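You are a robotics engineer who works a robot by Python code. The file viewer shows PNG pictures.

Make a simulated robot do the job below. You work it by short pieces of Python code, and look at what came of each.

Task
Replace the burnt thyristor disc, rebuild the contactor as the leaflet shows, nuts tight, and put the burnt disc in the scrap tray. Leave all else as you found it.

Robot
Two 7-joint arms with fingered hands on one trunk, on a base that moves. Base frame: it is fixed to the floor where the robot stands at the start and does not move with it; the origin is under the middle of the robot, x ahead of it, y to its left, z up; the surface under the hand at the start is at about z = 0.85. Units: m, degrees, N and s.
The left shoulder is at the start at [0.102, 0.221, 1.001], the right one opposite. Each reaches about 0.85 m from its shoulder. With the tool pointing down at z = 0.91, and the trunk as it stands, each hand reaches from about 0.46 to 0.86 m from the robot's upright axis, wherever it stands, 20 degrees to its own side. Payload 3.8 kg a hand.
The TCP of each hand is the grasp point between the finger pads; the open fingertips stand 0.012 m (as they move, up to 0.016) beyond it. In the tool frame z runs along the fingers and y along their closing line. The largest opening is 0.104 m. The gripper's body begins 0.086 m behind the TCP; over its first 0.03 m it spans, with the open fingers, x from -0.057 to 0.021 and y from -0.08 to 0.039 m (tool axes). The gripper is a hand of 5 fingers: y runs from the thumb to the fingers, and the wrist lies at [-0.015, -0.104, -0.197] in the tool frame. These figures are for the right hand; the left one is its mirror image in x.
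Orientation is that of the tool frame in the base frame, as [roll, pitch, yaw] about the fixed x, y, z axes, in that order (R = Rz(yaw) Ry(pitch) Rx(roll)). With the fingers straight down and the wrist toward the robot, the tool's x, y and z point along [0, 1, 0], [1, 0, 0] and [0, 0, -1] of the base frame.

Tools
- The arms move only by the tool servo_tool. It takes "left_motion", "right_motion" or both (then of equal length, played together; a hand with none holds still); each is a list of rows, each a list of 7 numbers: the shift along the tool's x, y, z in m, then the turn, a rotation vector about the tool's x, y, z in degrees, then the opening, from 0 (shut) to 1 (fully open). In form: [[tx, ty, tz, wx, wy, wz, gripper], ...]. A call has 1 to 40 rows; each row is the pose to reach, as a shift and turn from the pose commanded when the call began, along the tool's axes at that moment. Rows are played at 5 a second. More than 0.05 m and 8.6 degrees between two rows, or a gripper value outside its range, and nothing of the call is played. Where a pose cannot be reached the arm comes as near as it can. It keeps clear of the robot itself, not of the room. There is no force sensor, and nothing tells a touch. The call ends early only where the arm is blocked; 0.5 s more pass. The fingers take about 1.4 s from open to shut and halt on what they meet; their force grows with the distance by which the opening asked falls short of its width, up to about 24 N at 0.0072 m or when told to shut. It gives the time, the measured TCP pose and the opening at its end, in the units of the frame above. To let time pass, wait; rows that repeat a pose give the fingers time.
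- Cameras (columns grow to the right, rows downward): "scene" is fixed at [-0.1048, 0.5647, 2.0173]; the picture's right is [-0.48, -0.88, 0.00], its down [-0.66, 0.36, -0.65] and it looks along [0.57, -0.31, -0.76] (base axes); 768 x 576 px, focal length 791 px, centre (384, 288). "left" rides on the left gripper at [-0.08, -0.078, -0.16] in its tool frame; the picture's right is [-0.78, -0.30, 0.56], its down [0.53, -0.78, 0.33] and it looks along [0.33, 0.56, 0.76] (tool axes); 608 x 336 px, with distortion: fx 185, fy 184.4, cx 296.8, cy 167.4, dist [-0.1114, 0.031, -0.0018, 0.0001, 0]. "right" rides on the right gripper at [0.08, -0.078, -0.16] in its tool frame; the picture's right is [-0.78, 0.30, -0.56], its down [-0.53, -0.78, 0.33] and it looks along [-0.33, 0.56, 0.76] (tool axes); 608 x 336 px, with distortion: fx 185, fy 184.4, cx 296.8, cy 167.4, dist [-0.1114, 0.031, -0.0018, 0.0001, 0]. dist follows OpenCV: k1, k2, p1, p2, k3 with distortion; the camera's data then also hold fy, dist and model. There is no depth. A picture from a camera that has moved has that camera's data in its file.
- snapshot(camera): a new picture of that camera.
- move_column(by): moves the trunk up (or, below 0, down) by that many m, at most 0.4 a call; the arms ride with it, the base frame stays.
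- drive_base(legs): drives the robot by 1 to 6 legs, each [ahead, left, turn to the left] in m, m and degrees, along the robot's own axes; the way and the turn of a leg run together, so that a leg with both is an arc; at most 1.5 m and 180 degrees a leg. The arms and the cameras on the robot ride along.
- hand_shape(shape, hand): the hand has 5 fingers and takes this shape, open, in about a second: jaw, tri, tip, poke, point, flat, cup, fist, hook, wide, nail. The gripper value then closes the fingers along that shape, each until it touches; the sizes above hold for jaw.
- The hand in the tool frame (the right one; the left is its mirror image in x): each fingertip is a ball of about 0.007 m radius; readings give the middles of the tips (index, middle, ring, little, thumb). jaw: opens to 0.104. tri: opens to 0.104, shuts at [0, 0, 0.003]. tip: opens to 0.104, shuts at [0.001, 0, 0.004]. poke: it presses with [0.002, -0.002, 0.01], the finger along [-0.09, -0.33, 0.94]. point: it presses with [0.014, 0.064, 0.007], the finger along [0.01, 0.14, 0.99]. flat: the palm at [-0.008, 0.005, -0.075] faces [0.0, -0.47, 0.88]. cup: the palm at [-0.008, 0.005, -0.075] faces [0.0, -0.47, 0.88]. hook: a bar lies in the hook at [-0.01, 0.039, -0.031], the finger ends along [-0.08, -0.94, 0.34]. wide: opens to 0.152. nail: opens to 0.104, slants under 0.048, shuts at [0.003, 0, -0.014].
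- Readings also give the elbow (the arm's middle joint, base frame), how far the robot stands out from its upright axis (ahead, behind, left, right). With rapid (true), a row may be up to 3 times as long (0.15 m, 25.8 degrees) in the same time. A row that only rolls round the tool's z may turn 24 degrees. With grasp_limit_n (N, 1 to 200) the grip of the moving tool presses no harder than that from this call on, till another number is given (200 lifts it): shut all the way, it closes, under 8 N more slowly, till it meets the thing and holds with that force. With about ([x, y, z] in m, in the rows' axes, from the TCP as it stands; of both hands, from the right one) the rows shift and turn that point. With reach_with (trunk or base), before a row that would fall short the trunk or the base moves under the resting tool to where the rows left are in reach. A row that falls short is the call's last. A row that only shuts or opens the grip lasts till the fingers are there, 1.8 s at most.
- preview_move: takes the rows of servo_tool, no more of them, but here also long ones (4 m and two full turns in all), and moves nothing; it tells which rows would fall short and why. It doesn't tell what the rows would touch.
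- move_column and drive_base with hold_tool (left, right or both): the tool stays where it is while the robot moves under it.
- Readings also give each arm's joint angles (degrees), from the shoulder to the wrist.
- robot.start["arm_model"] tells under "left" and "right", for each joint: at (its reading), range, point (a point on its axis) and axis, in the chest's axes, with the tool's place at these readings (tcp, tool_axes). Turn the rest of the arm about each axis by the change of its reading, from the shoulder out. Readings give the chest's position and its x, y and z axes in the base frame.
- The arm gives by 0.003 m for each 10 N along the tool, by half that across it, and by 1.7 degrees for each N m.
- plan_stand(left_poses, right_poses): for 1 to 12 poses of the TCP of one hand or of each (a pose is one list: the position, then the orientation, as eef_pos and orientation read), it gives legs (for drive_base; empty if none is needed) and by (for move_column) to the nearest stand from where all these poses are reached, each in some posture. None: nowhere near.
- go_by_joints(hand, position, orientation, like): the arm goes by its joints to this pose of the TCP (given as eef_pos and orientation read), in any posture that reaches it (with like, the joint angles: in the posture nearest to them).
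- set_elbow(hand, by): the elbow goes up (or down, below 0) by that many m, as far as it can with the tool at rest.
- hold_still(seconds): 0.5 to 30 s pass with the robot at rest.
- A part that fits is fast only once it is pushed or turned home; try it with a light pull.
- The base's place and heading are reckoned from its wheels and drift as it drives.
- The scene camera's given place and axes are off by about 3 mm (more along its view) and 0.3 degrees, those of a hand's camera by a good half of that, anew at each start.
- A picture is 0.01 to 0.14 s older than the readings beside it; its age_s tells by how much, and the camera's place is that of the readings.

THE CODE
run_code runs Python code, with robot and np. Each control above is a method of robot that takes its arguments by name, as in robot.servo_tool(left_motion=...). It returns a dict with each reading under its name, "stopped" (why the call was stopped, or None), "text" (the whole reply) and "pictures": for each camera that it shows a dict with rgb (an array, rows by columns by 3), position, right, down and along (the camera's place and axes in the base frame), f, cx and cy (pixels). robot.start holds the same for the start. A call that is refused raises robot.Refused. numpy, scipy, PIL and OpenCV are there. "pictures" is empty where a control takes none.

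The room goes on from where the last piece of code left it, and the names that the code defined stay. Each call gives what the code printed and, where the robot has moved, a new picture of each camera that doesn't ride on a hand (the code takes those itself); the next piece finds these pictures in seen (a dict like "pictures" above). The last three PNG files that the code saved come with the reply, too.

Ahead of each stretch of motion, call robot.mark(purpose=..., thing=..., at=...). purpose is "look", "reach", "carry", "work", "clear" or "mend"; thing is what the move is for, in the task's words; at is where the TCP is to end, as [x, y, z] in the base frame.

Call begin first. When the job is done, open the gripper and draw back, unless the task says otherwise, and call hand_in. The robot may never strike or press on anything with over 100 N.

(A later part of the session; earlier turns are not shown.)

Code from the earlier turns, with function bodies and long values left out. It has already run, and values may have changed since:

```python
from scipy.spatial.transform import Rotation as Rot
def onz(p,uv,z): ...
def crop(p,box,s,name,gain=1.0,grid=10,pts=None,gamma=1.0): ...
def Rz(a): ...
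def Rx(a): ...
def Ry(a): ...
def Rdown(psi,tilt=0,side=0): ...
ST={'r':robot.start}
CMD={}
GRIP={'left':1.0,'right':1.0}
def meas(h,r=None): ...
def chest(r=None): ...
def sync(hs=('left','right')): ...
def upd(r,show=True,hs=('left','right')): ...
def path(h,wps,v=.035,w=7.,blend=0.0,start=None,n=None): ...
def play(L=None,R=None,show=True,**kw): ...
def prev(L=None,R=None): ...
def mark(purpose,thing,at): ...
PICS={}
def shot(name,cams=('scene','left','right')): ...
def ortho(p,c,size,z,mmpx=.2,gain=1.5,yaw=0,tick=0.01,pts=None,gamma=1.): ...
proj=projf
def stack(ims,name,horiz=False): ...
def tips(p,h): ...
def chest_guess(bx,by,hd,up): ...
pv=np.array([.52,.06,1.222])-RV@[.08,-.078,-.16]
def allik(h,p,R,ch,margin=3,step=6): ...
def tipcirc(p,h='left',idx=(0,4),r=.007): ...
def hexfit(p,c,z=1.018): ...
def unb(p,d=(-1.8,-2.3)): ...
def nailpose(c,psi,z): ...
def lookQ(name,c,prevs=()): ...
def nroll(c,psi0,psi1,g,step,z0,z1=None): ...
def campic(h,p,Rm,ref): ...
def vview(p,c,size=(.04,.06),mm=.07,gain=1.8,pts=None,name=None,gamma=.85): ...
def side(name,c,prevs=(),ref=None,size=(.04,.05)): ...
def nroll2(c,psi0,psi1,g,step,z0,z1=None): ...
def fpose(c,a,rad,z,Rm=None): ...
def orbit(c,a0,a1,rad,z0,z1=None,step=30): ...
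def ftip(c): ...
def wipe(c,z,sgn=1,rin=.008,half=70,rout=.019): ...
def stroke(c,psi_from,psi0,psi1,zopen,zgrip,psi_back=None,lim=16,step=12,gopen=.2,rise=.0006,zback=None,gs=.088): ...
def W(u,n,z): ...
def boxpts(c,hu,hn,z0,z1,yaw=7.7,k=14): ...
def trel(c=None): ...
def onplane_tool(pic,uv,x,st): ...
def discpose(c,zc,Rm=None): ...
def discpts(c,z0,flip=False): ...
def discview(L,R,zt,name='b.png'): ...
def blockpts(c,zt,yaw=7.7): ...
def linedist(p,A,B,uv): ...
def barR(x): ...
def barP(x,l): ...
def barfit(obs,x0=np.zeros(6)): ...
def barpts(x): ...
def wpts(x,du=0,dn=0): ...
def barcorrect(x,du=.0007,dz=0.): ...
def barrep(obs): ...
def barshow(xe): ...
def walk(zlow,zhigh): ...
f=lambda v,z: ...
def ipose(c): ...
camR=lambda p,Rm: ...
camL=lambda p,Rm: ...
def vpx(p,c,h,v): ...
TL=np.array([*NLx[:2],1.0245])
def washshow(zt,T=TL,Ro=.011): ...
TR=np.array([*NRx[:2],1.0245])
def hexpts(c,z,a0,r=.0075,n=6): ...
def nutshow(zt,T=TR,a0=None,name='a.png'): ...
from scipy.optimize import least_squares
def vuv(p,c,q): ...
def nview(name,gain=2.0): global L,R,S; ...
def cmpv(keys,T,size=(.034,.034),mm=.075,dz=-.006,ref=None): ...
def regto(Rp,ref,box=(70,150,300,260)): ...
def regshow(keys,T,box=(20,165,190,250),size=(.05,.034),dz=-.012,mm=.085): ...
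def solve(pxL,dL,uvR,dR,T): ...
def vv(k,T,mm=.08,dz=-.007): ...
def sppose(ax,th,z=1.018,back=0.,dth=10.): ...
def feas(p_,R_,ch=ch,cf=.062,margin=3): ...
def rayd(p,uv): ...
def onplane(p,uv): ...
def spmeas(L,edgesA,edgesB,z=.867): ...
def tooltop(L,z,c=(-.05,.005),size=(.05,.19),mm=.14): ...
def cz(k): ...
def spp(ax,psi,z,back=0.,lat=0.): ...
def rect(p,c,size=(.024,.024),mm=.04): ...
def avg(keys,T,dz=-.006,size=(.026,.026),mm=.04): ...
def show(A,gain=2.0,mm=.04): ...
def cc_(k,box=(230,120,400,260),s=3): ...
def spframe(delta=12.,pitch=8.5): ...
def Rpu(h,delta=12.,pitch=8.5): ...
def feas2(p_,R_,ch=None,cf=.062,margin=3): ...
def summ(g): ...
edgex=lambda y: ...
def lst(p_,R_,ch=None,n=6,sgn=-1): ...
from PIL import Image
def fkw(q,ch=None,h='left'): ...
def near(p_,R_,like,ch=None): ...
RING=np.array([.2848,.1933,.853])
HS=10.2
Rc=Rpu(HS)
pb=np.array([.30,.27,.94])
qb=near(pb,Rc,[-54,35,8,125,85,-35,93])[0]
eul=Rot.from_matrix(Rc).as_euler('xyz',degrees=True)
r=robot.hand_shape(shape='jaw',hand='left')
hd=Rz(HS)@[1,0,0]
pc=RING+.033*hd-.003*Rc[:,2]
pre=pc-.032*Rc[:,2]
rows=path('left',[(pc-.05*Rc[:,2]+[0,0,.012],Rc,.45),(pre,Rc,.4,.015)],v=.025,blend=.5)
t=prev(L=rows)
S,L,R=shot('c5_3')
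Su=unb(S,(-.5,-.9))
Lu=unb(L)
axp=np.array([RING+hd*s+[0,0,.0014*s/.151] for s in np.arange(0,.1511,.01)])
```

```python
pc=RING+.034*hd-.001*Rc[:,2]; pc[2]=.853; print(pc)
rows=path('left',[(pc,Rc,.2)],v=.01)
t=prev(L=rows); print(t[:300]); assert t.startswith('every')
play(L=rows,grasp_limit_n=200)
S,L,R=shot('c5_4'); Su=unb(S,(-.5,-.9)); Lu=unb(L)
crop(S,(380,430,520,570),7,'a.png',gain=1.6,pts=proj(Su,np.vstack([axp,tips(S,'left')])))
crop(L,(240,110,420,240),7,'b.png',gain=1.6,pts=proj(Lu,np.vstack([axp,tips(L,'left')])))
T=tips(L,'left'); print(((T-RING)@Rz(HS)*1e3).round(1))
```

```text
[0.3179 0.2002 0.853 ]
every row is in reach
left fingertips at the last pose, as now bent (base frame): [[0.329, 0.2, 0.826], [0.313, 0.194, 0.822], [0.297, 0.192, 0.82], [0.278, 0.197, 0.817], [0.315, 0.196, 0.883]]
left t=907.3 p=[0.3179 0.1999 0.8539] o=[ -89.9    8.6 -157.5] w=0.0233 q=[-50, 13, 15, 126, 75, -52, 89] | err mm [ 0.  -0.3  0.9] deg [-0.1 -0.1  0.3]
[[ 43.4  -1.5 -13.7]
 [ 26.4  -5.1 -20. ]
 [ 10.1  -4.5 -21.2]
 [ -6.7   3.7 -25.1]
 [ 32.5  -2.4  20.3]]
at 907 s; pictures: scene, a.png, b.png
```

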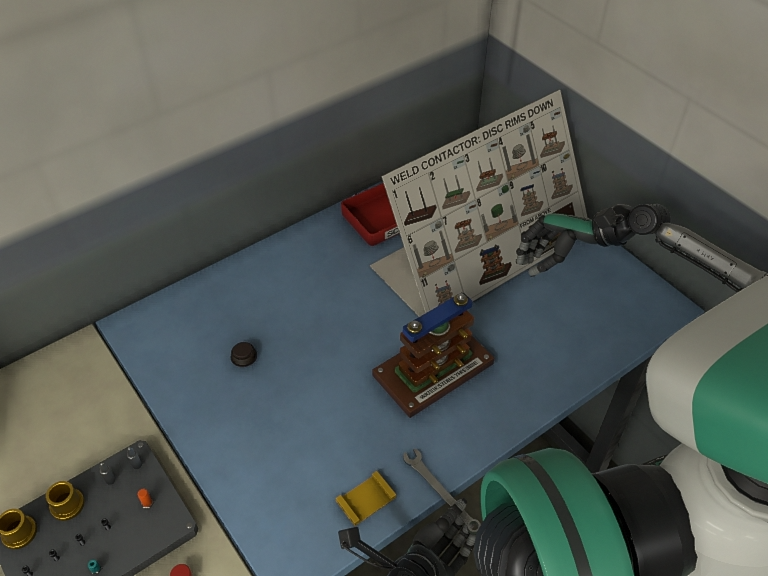

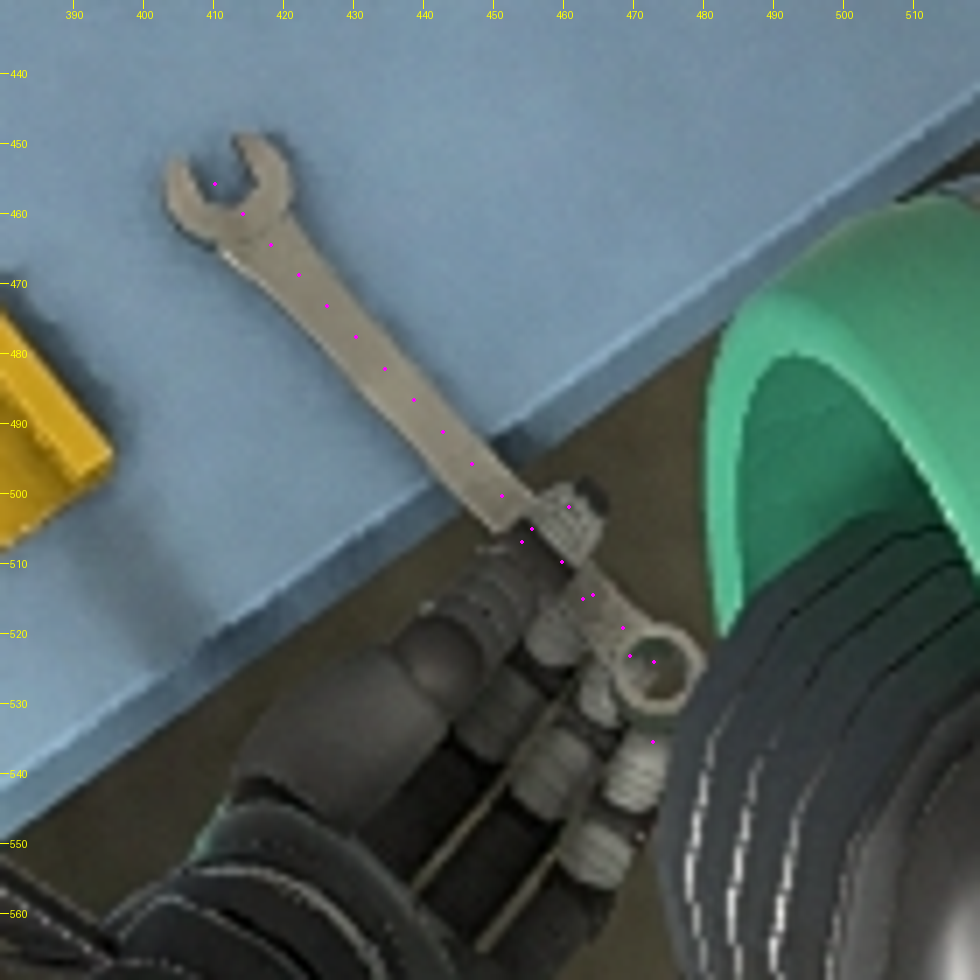

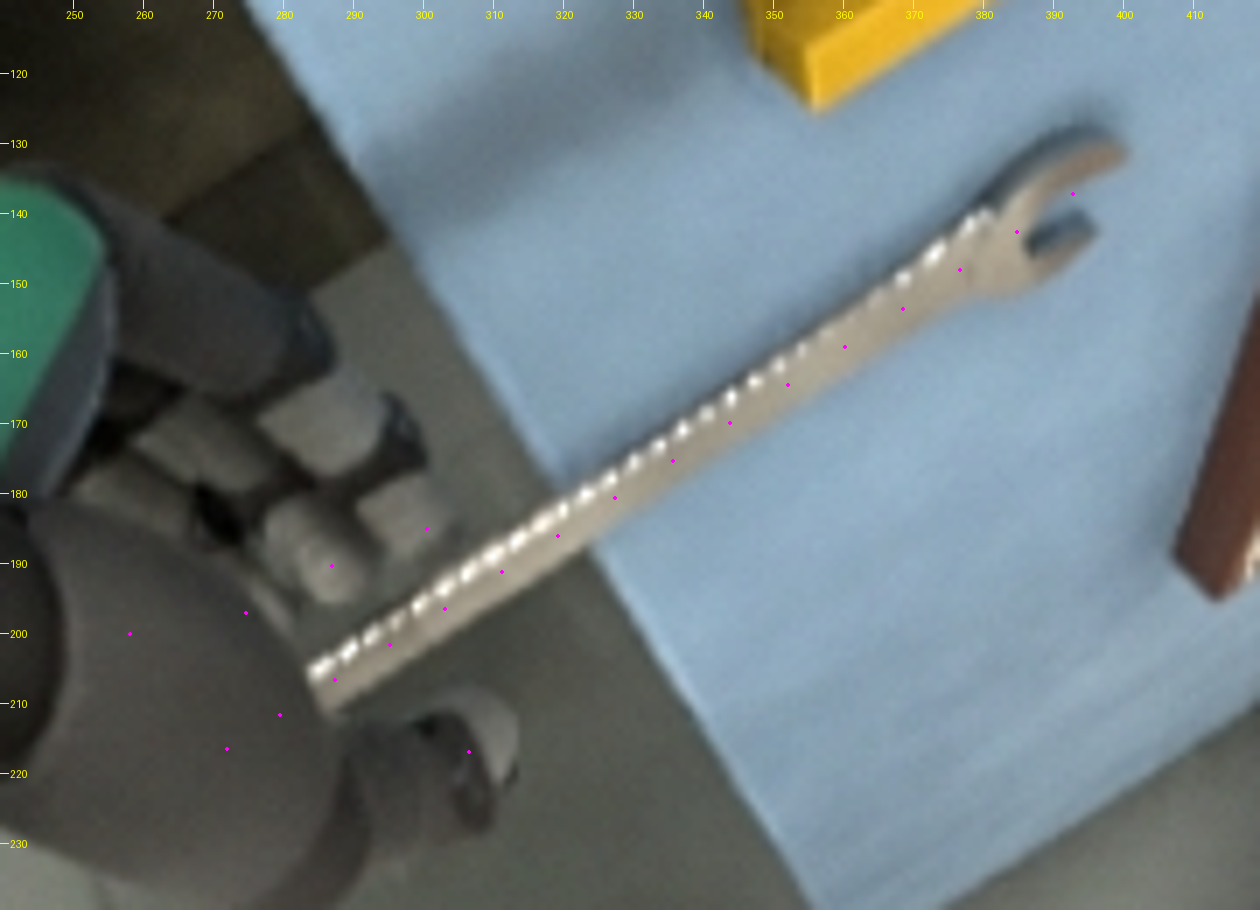

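```python
lat=Rz(HS)@[0,1,0]
pc2=pc+.0025*lat-[0,0,.001]
rows=[(pc2,Rc,.15),(pc2,Rc,.1),(pc2,Rc,.05),(pc2,Rc,0.)]+[(pc2,Rc,0.)]*4
mark('reach','spanner',pc2)
play(L=rows,grasp_limit_n=200)
S,L,R=shot('c5_5'); Su=unb(S,(-.5,-.9)); Lu=unb(L)
crop(S,(380,430,520,570),7,'a.png',gain=1.6,pts=proj(Su,np.vstack([axp,tips(S,'left')])))
crop(L,(240,110,420,240),7,'b.png',gain=1.6,pts=proj(Lu,np.vstack([axp,tips(L,'left')])))
T=tips(L,'left'); print(((T-RING)@Rz(HS)*1e3).round(1)); print(ST['r']['left_fingertips'])
```

```text
left t=910.1 p=[0.3189 0.2027 0.8527] o=[ -89.9    8.8 -157.5] w=0.0056 q=[-50, 13, 15, 125, 76, -52, 89] | err mm [ 1.5 -0.   0.7] deg [ 0.  -0.3  0.3]
[[ 42.3   1.8  -8.8]
 [ 25.6   0.1 -10.3]
 [  9.4  -2.7 -12.6]
 [ -7.    6.1 -15.2]
 [ 35.4   2.5   5.3]]
[[-0.0052, 0.0094, 0.0029], [0.0115, 0.0083, 0.001], [0.0281, 0.0081, 0.0003], [0.0424, 0.0085, -0.0118], [-0.0009, -0.0055, 0.0007]]
at 910 s; pictures: scene, a.png, b.png
```

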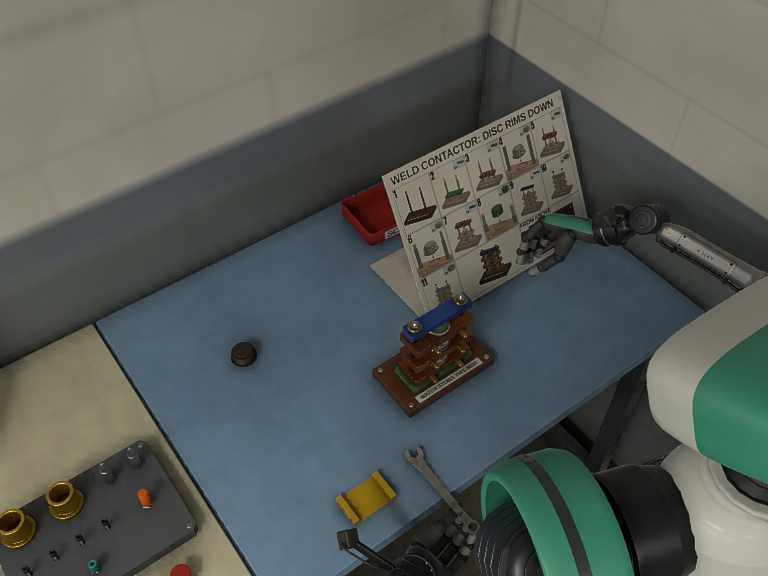

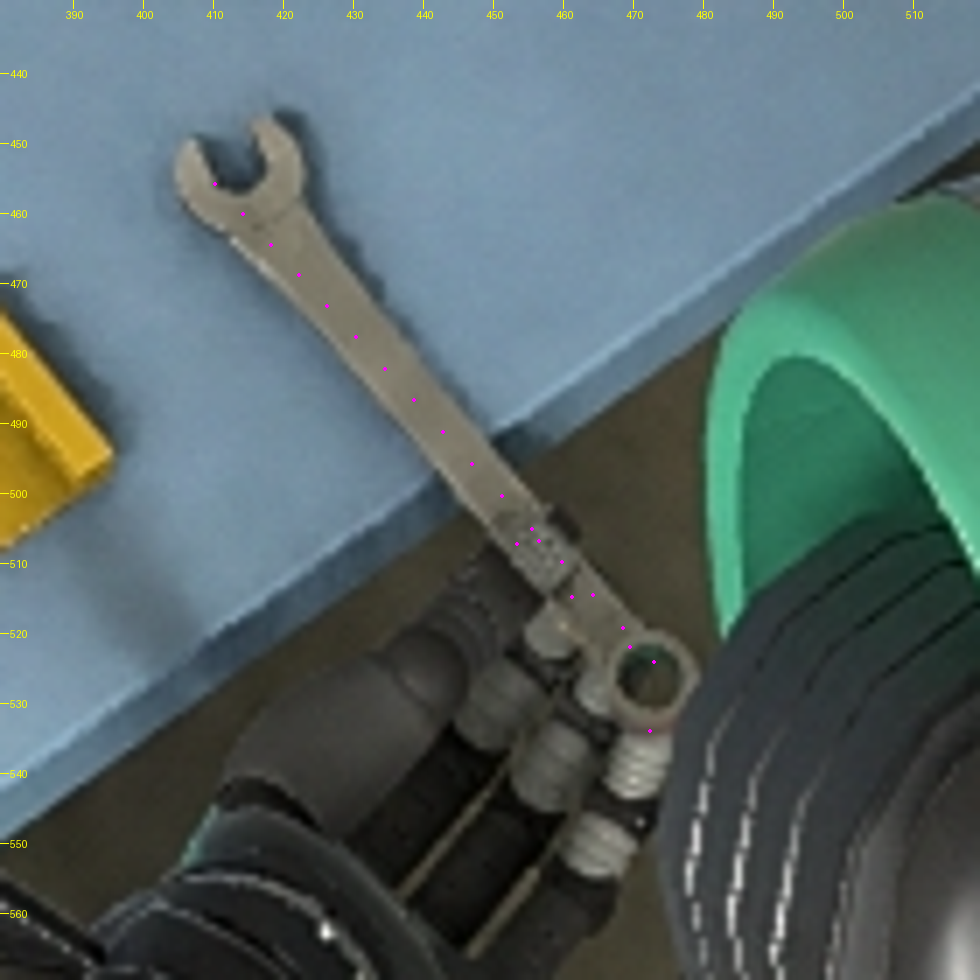

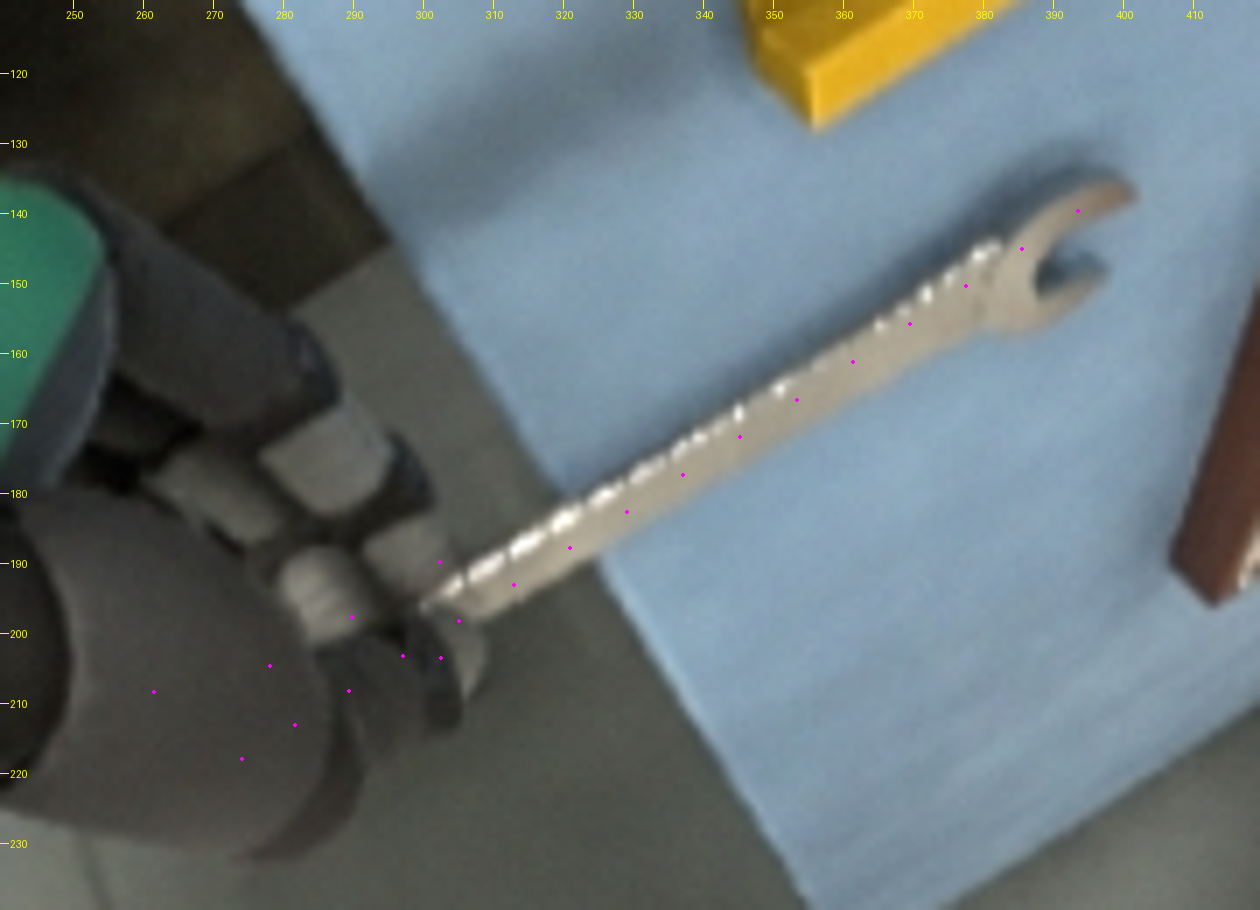

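```python
hc=RING+.151*hd
ims=[]
for nm in ('c5_4','c5_5'):
    row=[ortho(pp,hc,(.06,.05),.8574,mmpx=.12,gain=1.5,yaw=HS,tick=.005) for pp in (unb(PICS[nm,'s'],(-.5,-.9)),unb(PICS[nm,'l']),PICS[nm,'r'])]
    ims.append(stack(row,None,True))
stack(ims,'a.png')
```

```text
at 910 s; pictures: a.png
```

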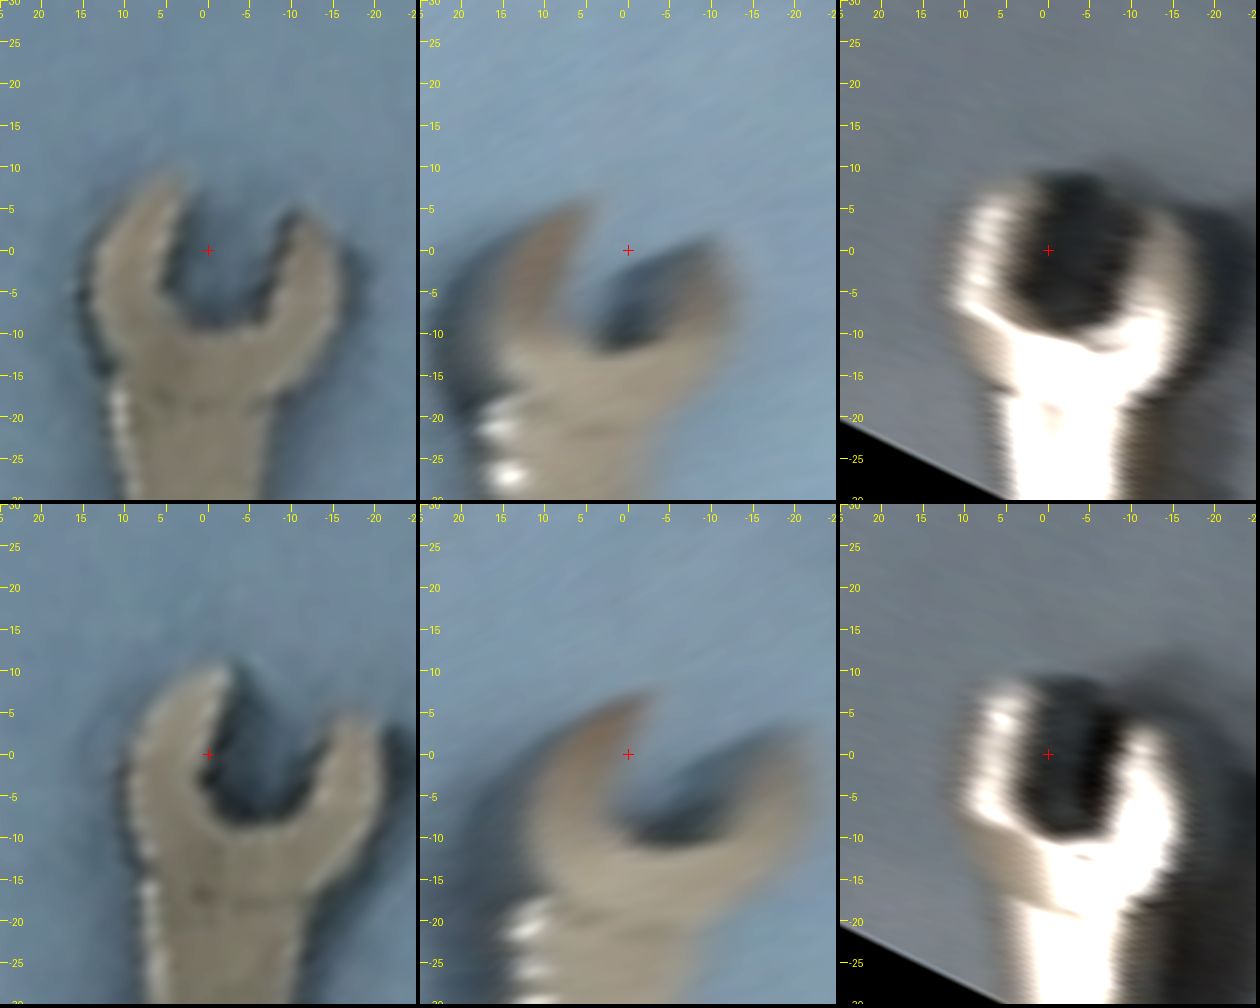

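```python
P_,R_=meas('left',PICS['c5_5','l']['state'])
Rs=Rz(7.5)@Ry(-2.7)@Rx(-5)      # spanner axes in base: x ring->head, z up
Jw=hc+Rz(HS)@[-.003,-.0045,0]; Jw[2]=.8544+.003
JIN3=R_.T@(Jw-P_); RIN3=R_.T@Rs; print(JIN3,RIN3)
def sppose(J,th,pitch=0.,roll=0.):
    """hand pose that puts jaw centre at J with the handle toward th"""
    Rw=Rz(th-180)@Ry(-pitch)@Rx(roll); Rh=Rw@RIN3.T; return np.array(J)-Rh@JIN3,Rh
print(chest())
for up in (.22,.27,.32):
    ch=chest_guess(.0266,.0753,-11.8,up+.013); print('up',up,ch[0])
    for nm,T_ in (('L',TL),('R',TR)):
        for th in (198,170,145):
            pp,RR=sppose([T_[0],T_[1],1.015],th); g=[a for a in feas2(pp,RR,ch) if a[0][5]<0]; g.sort(key=lambda a:a[2][2])
            print(' ',nm,th,pp.round(3),len(g),[a[0].round().astype(int).tolist() for a in (g[:1]+g[len(g)//4:len(g)//4+1]+g[len(g)//2:len(g)//2+1])])
    g=[a for a in allik('right',pv,Rdown(118),ch) if a[1]>.062 and a[0][5]>0]; print('  right',len(g),[a[0].round().astype(int).tolist() for a in g[::max(1,len(g)//4)]])
```

```text
[-0.108   0.012   0.0315] [[-0.9607 -0.2454 -0.1297]
 [ 0.1015  0.1244 -0.987 ]
 [ 0.2584 -0.9614 -0.0946]]
(array([0.0086, 0.0818, 1.2599]), array([[ 0.9775,  0.2067,  0.0421],
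       [-0.2065,  0.9784, -0.0088],
       [-0.0431, -0.0001,  0.9991]]))
up 0.22 [0.0117 0.0784 1.26  ]
  L 198 [0.448 0.113 1.016] 34 [[-14, -1, 3, 142, 31, -86, 137], [-15, 15, 0, 142, 36, -79, 149], [11, 76, -35, 142, 39, -41, -160]]
  L 170 [0.445 0.168 1.016] 36 [[1, 3, 23, 126, 57, -111, 110], [-9, 35, 13, 126, 78, -83, 121], [-18, 68, 6, 126, 97, -53, 122]]
  L 145 [0.465 0.213 1.016] 33 [[12, 32, 11, 101, 84, -110, 96], [11, 58, -7, 101, 106, -87, 94], [56, 80, -70, 101, 131, -66, 82]]
  R 198 [0.461 0.018 1.016] 33 [[-5, 1, -16, 134, 17, -81, 150], [-9, -14, -12, 134, 10, -85, 137], [46, 56, -68, 134, 30, -54, -148]]
  R 170 [0.458 0.073 1.016] 41 [[4, 0, 6, 125, 47, -103, 117], [3, 22, -3, 125, 61, -87, 129], [15, 58, -27, 125, 79, -55, 141]]
  R 145 [0.478 0.117 1.016] 29 [[19, 17, 4, 102, 70, -111, 101], [21, 40, -13, 102, 90, -91, 104], [38, 60, -43, 102, 110, -71, 101]]
  right 13 [[93, 13, -91, 68, -101, 54, -161], [83, 11, -74, 68, -114, 63, -164], [117, 4, -129, 68, -61, 33, -166], [107, 10, -113, 68, -80, 41, -161], [97, 13, -97, 68, -96, 51, -160]]
up 0.27 [0.0058 0.0796 1.3108]
  L 198 [0.448 0.113 1.016] 32 [[-19, -3, 4, 135, 31, -78, 129], [-17, -18, 9, 135, 25, -85, 117], [-16, 43, -11, 135, 39, -54, 167]]
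  L 170 [0.445 0.168 1.016] 39 [[-1, -3, 24, 120, 50, -109, 99], [-10, 25, 12, 120, 70, -86, 112], [-14, 61, -3, 120, 92, -54, 117]]
  L 145 [0.465 0.213 1.016] 34 [[10, 25, 12, 96, 75, -110, 87], [9, 50, -8, 96, 98, -88, 88], [43, 74, -61, 96, 127, -65, 79]]
  R 198 [0.461 0.018 1.016] 31 [[-10, 3, -15, 128, 18, -72, 147], [-5, 17, -22, 128, 21, -67, 161], [25, 50, -56, 128, 24, -52, -159]]
  R 170 [0.458 0.073 1.016] 39 [[-1, 1, 6, 118, 47, -95, 111], [2, -17, 15, 118, 33, -106, 98], [8, 50, -25, 118, 75, -55, 133]]
  R 145 [0.478 0.117 1.016] 28 [[16, 11, 7, 96, 61, -111, 91], [17, 33, -11, 96, 83, -92, 97], [29, 53, -37, 96, 103, -72, 96]]
  right 13 [[85, 11, -89, 65, -106, 52, -162], [75, 10, -72, 65, -120, 60, -167], [108, 4, -127, 65, -69, 31, -164], [99, 9, -111, 65, -87, 40, -160], [89, 11, -94, 65, -102, 49, -161]]
up 0.32 [-0.0001  0.0809  1.3616]
  L 198 [0.448 0.113 1.016] 30 [[-22, -2, 4, 127, 32, -69, 125], [-22, 13, -2, 127, 36, -62, 137], [-18, 39, -14, 127, 37, -48, 161]]
  L 170 [0.445 0.168 1.016] 42 [[-5, -2, 23, 113, 49, -101, 93], [-10, 15, 13, 113, 63, -88, 102], [-13, 53, -8, 113, 87, -55, 111]]
  L 145 [0.465 0.213 1.016] 37 [[10, 19, 14, 88, 66, -110, 78], [9, 45, -10, 88, 94, -87, 82], [35, 68, -58, 88, 123, -65, 74]]
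  R 198 [0.461 0.018 1.016] 33 [[-13, 3, -15, 120, 19, -63, 144], [-16, -11, -8, 120, 16, -67, 130], [22, 48, -59, 120, 20, -45, -159]]
  R 170 [0.458 0.073 1.016] 36 [[-3, -2, 7, 111, 44, -90, 103], [-4, 16, -3, 111, 56, -78, 113], [3, 42, -23, 111, 72, -56, 125]]
  R 145 [0.478 0.117 1.016] 32 [[16, 3, 14, 88, 49, -111, 79], [14, 26, -8, 88, 75, -93, 89], [25, 48, -37, 88, 99, -72, 90]]
  right 12 [[77, 9, -86, 60, -111, 49, -165], [103, -1, -135, 60, -60, 24, -168], [95, 5, -119, 60, -81, 32, -163], [86, 8, -103, 60, -97, 41, -162]]
at 910 s; pictures: none, as the robot has not moved
```

```python
mark('carry','spanner',CMD['left'][0]+[0,0,.08])
r=robot.move_column(by=.08); upd(r); sync()
print(r['text'][-700:])
S,L,R=shot('c5_6')
stack([crop(PICS['c5_5','l'],(270,120,410,220),6,None,gain=1.6),crop(L,(270,120,410,220),6,None,gain=1.6)],'a.png',True)
```

```text
left t=911.7 p=[0.3185 0.2026 0.9317] o=[ -89.9    8.5 -157.7] w=0.0044 q=[-50, 16, 14, 124, 76, -51, 91] | err mm [ 1.1 -0.1 79.7] deg [-0.1 -0.   0.1]
right t=911.7 p=[ 0.6111 -0.1177  1.0701] o=[171.3 -36.9 100.8] w=0.0161 q=[55, 33, -55, 70, -90, 44, -173] | err mm [ -0.9   2.3 100.1] deg [-0.6 -2.  -0.2]
.7, 90.7]
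left_elbow: [-0.0912, 0.4141, 1.1427]
right_eef_pos: [0.6111, -0.1177, 1.0701]
right_orientation: [171.3, -36.9, 100.8]
right_gripper_width: 0.0161
right_shape: jaw
right_fingertips: [[0.0059, 0.0138, 0.0042], [-0.0107, 0.0155, 0.0032], [-0.0269, 0.0154, 0.0001], [-0.0424, 0.0172, -0.0119], [-0.0001, -0.0157, 0.0025]]
right_joint angles: [55.4, 33.1, -54.8, 70.1, -90.1, 43.7, -172.8]
right_elbow: [0.1794, -0.324, 1.2076]
trunk travel left (down, up): [-0.411, 0.046]
robot x, y, heading: [0.0266, 0.0753, -11.8]
stands out: [0.675, 0.359, 0.392, 0.439]
chest position: [-0.0006, 0.0824, 1.3413]
chest axes: [[0.9784, -0.2067, -0.0066], [0.2067, 0.9784, -0.0001], [0.0065, -0.0013, 1.0]]
at 912 s; pictures: scene, a.png
```

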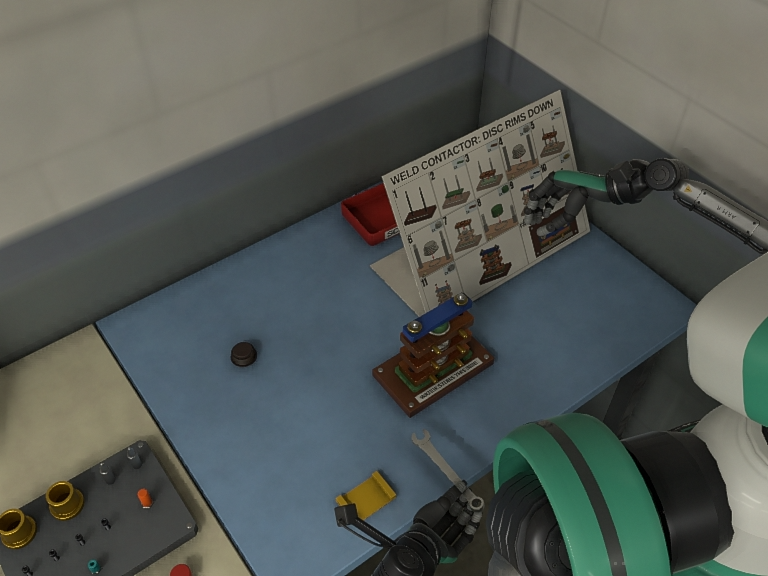

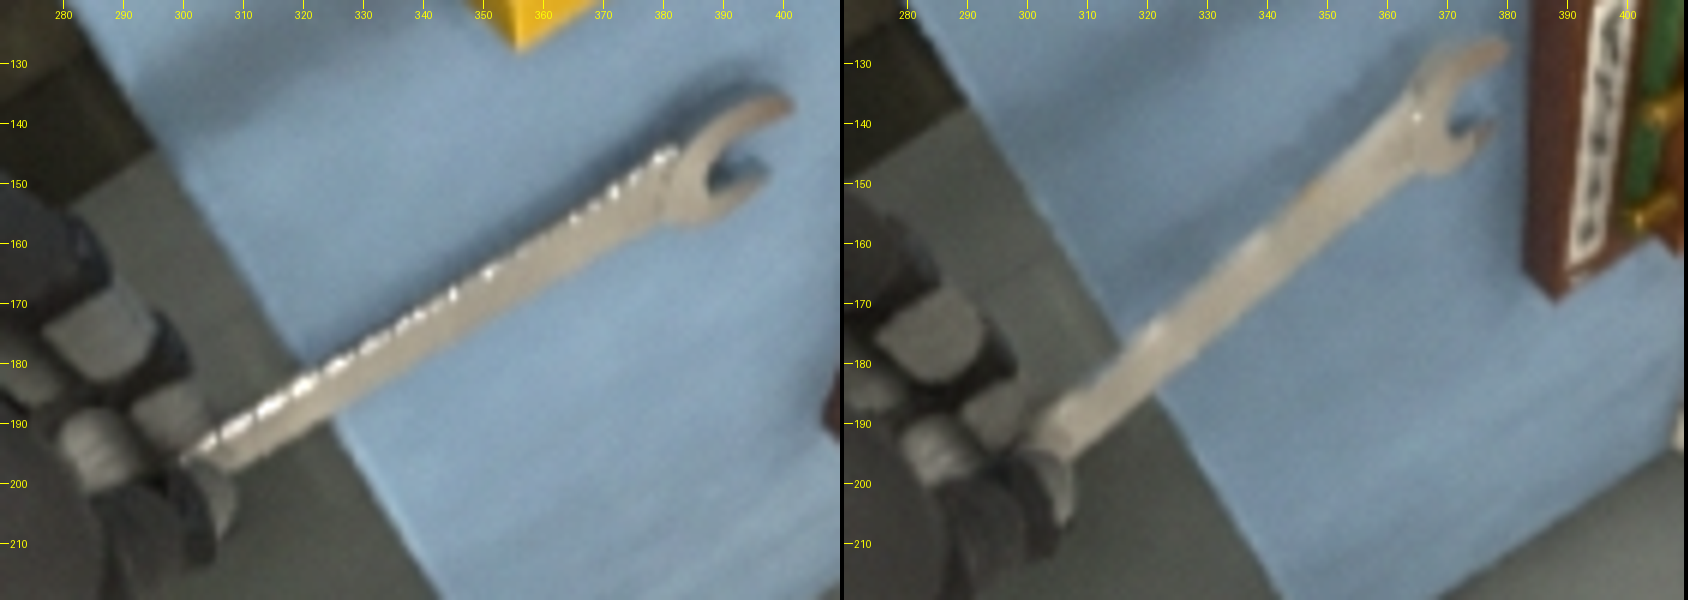

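```python
print(ST['r']['left_fingertips'])
crop(S,(400,420,500,530),9,'a.png',gain=1.6)
Image.fromarray(R['rgb']).resize((1216,672),Image.LANCZOS).save('r.png')
crop(L,(260,110,400,230),9,'b.png',gain=1.6)
```

```text
[[-0.0018, 0.0104, 0.0034], [0.0112, 0.0074, 0.0018], [0.0269, 0.004, -0.0017], [0.0422, 0.0068, -0.0116], [-0.0014, -0.0031, 0.0011]]
at 912 s; pictures: a.png, r.png, b.png
```

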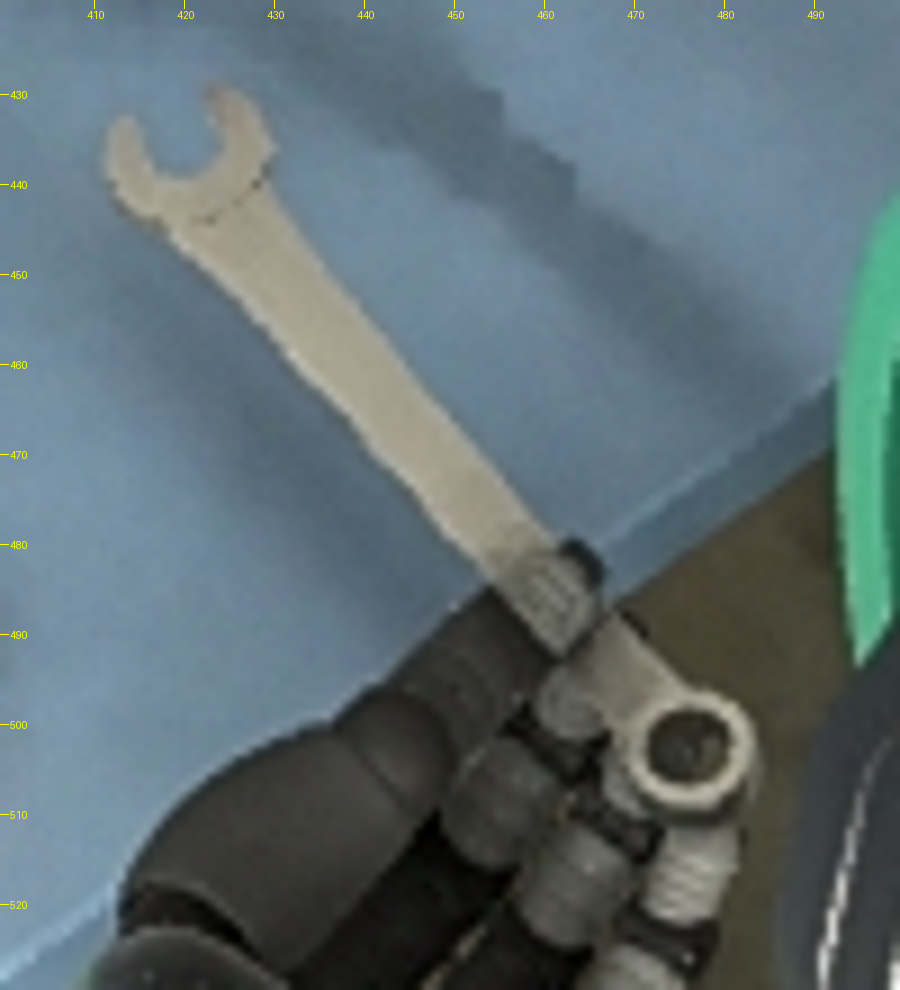

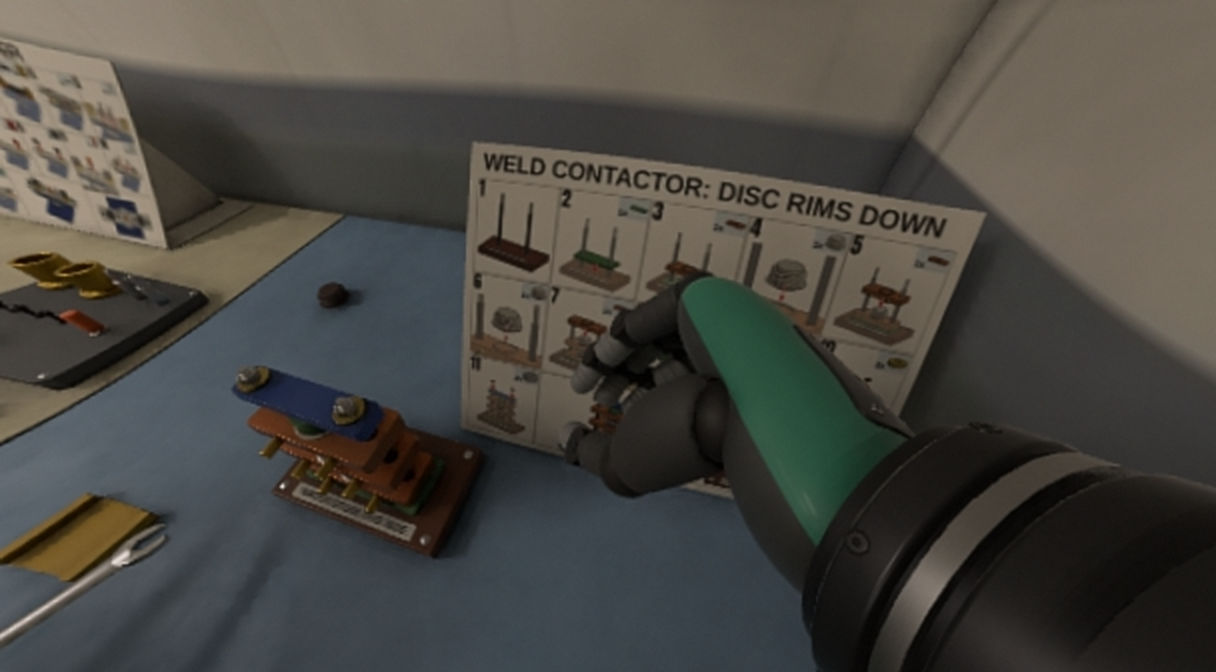

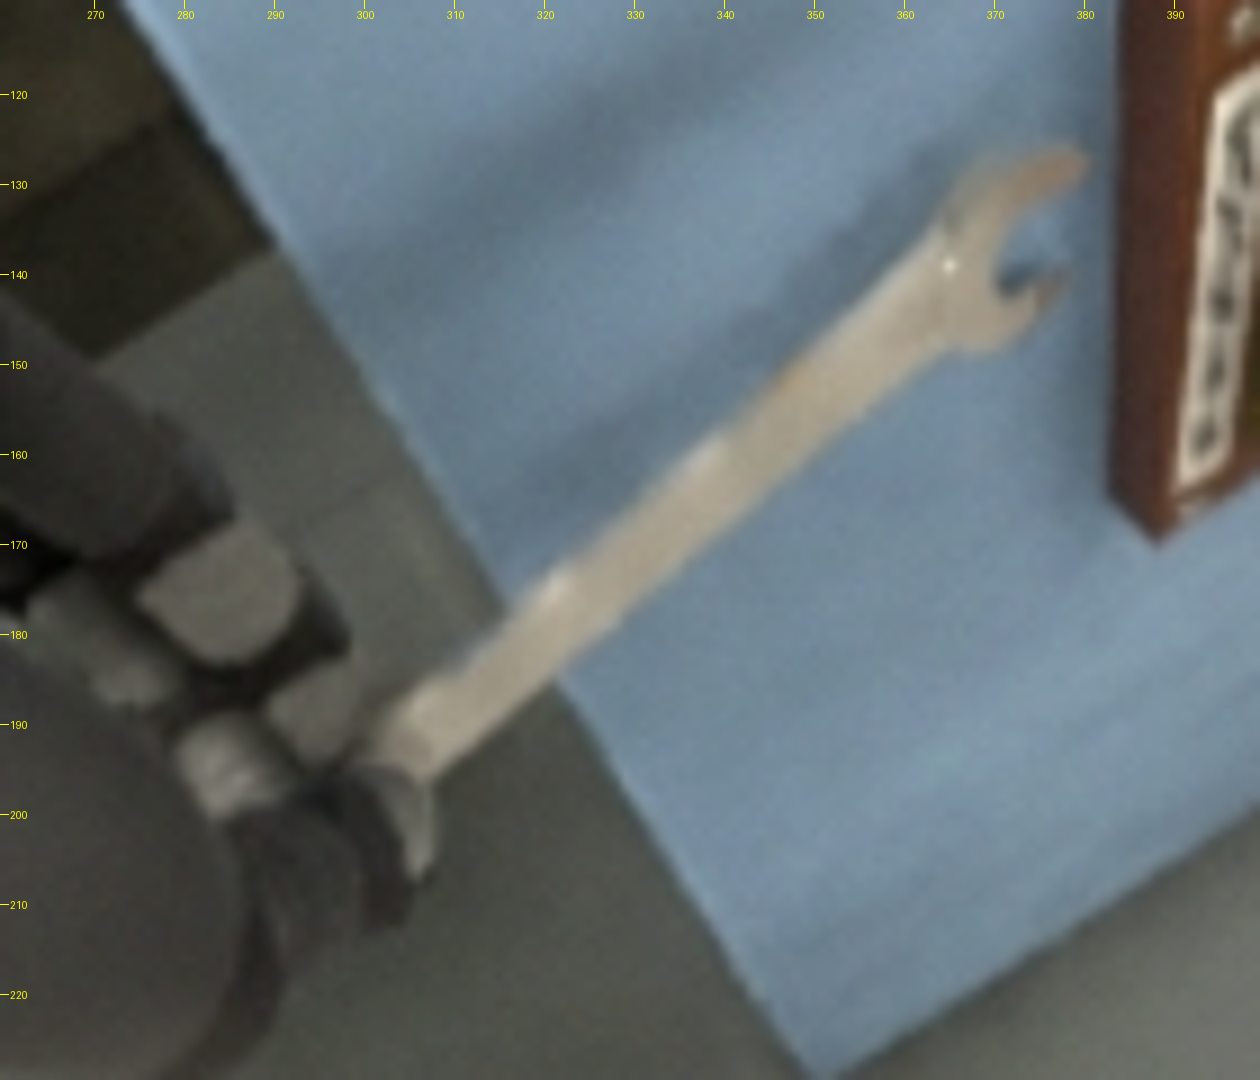

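```python
S2,L2,R2=shot('c5_7')
stack([crop(PICS['c5_4','r'],(10,235,70,285),14,None,gain=1.2,grid=5),crop(R,(40,250,100,300),14,None,gain=1.4,grid=5)],'a.png',True)
stack([crop(PICS['c5_4','l'],(365,115,415,165),14,None,gain=1.5,grid=5),crop(L2,(350,110,400,160),14,None,gain=1.5,grid=5)],'b.png',True)
stack([crop(PICS['c5_4','s'],(395,440,430,475),20,None,gain=1.5,grid=5),crop(S2,(402,420,437,455),20,None,gain=1.5,grid=5)],'c.png',True)
```

```text
at 912 s; pictures: a.png, b.png, c.png
```

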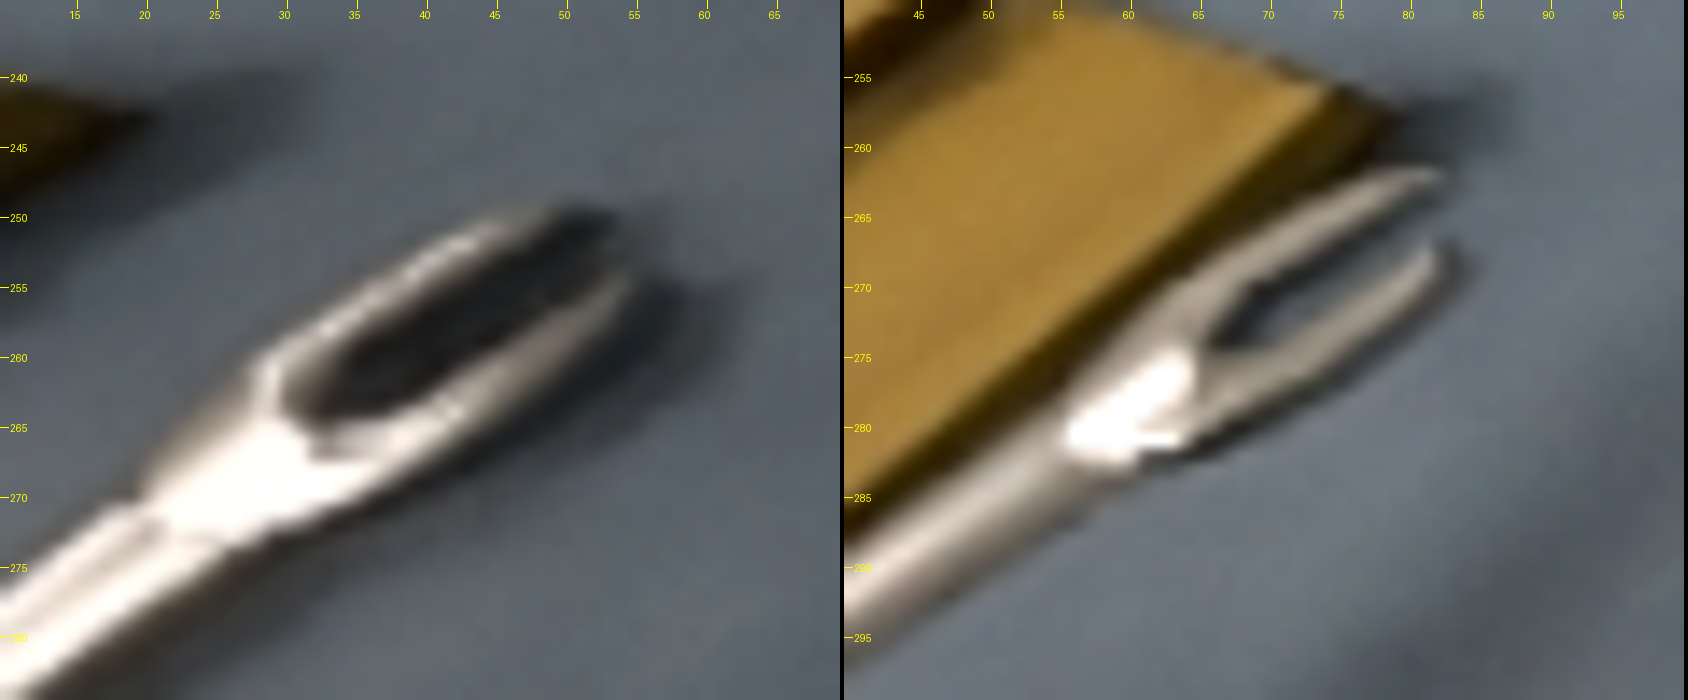

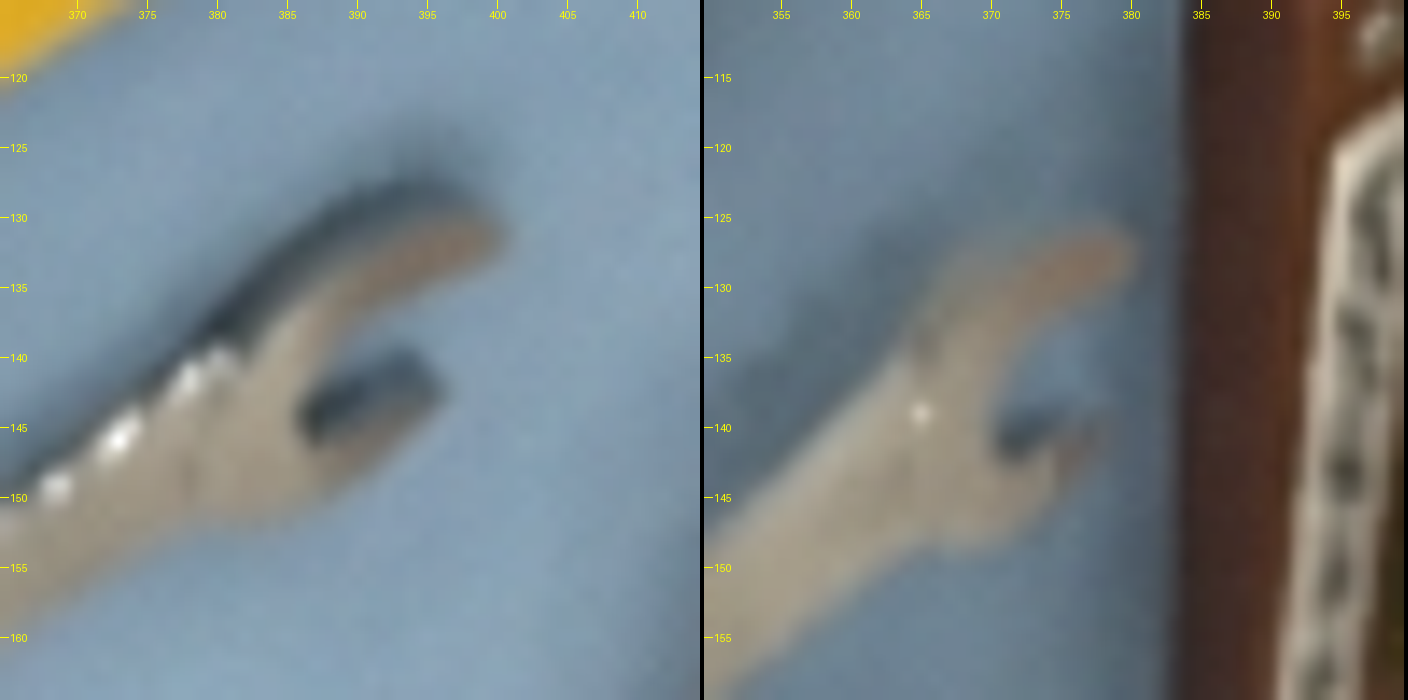

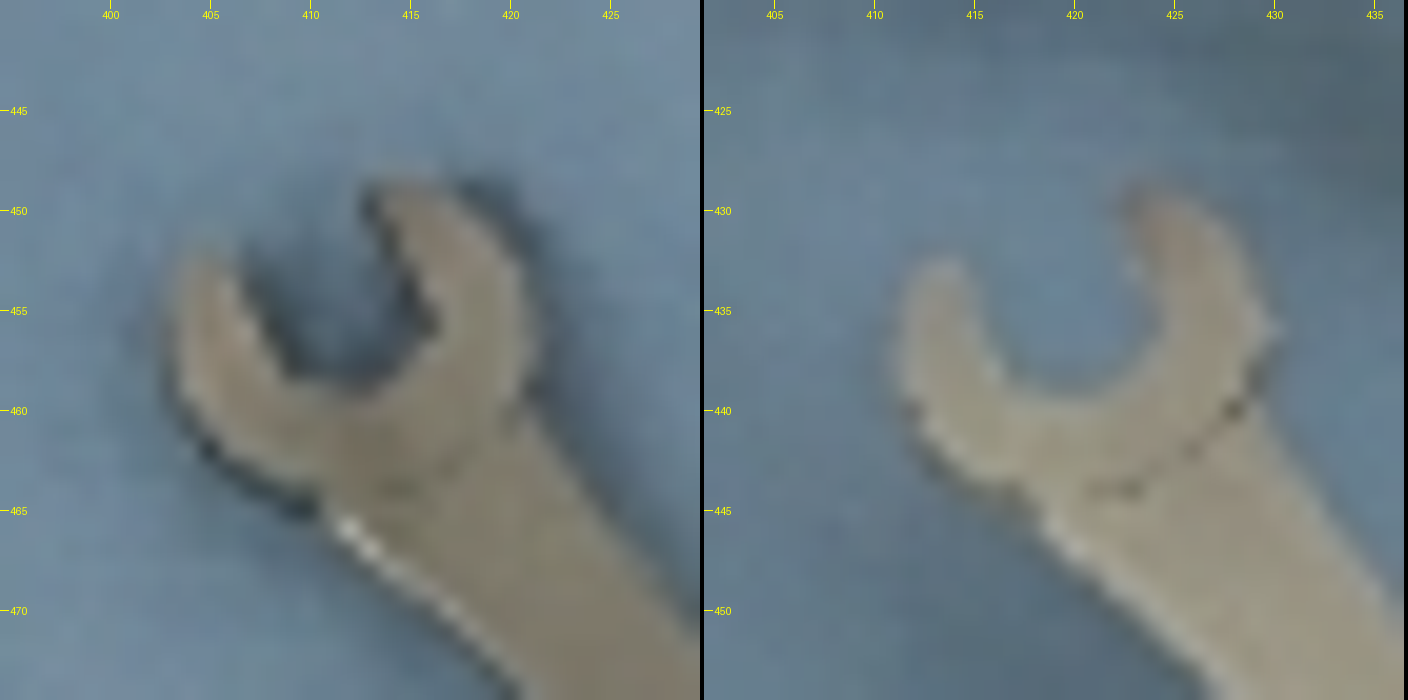

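```python
SPM={'lt':[.0105,.0044,.003],'rt':[.0069,-.0091,.003],'seat':[-.0072,.0019,.003],'ring':[-.151,0,.0045]}
J0=np.array([*(RING+.151*hd)[:2],.8544]); R0_=Rz(HS)@Ry(-.6)
flat={'s':{'lt':(405.2,451.6),'rt':(413.3,449),'seat':(413,459),'ring':(473.7,524.8)},'l':{'lt':(401,131.5),'rt':(396.3,142.7),'seat':(386,141.5)},'r':{'lt':(50,249.3),'rt':(55,254.2),'seat':(31,264.5)}}
now={'s':{'lt':(413.6,432.2),'rt':(422.6,429),'seat':(421,439.3),'ring':(476.2,502.6)},'l':{'lt':(380.5,127.7),'rt':(378.3,140.3),'seat':(370.3,138.5)},'r':{'lt':(82.5,261.8),'rt':(82,267.2),'seat':(65,274.3)}}
off={c:{k:np.array(v)-proj(PICS['c5_4',c],J0+R0_@SPM[k])[0] for k,v in d.items()} for c,d in flat.items()}
print({c:{k:v.round(1).tolist() for k,v in d.items()} for c,d in off.items()})
P_,R_=meas('left'); T=tips(L2,'left'); gm=(T[0]+T[4])/2
def resid(x):
    J=x[:3]/1e3; Rw=Rz(x[3])@Ry(-x[4])@Rx(x[5]); o=[]
    for c,d in now.items():
        for k,v in d.items():
            e=proj(PICS['c5_7',c],J+Rw@SPM[k])[0]+off[c][k]-v
            if c=='r': e=(e+x[6:8])*.7
            o+=list(e)
    o+=list(x[6:8]*.3); o.append(((gm-J)@Rw[:,2])*1e3)
    return o
f=least_squares(resid,[435,215,915,8,-10,0,0,0]); print(f.x.round(1),np.round(f.fun,1))
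Jw=f.x[:3]/1e3; Rs=Rz(f.x[3])@Ry(-f.x[4])@Rx(f.x[5]); print(((T-Jw)@Rs*1e3).round(1))
JIN3=R_.T@(Jw-P_); RIN3=R_.T@Rs; print(JIN3,RIN3)
```

```text
{'s': {'lt': [1.0, -0.8], 'rt': [1.4, -0.4], 'seat': [0.6, -0.2], 'ring': [-0.0, 1.0]}, 'l': {'lt': [-5.3, -0.9], 'rt': [-6.1, 0.6], 'seat': [-5.7, -2.2]}, 'r': {'lt': [0.7, 1.5], 'rt': [1.3, 2.1], 'seat': [-2.0, 2.6]}}
[431.2 206.  908.4   3.4 -10.5 -13.1  -1.6   1.5] [ 0.6  0.4 -0.   0.4  0.3  0.1 -0.   0.   0.2  0.6  0.7  0.  -0.2 -0.8 -0.5  0.1  1.  -0.4 -0.3  0.1 -0.5  0.4 -0.1]
[[-109.     2.7   -6.3]
 [-122.1    0.3   -8.3]
 [-138.3   -1.1  -10.6]
 [-154.2    5.3  -17.4]
 [-114.4    1.2    6.2]]
[-0.1009  0.0387  0.0395] [[-0.8931 -0.2394 -0.3808]
 [ 0.319   0.2597 -0.9115]
 [ 0.3172 -0.9355 -0.1556]]
at 912 s; pictures: none, as the robot has not moved
```

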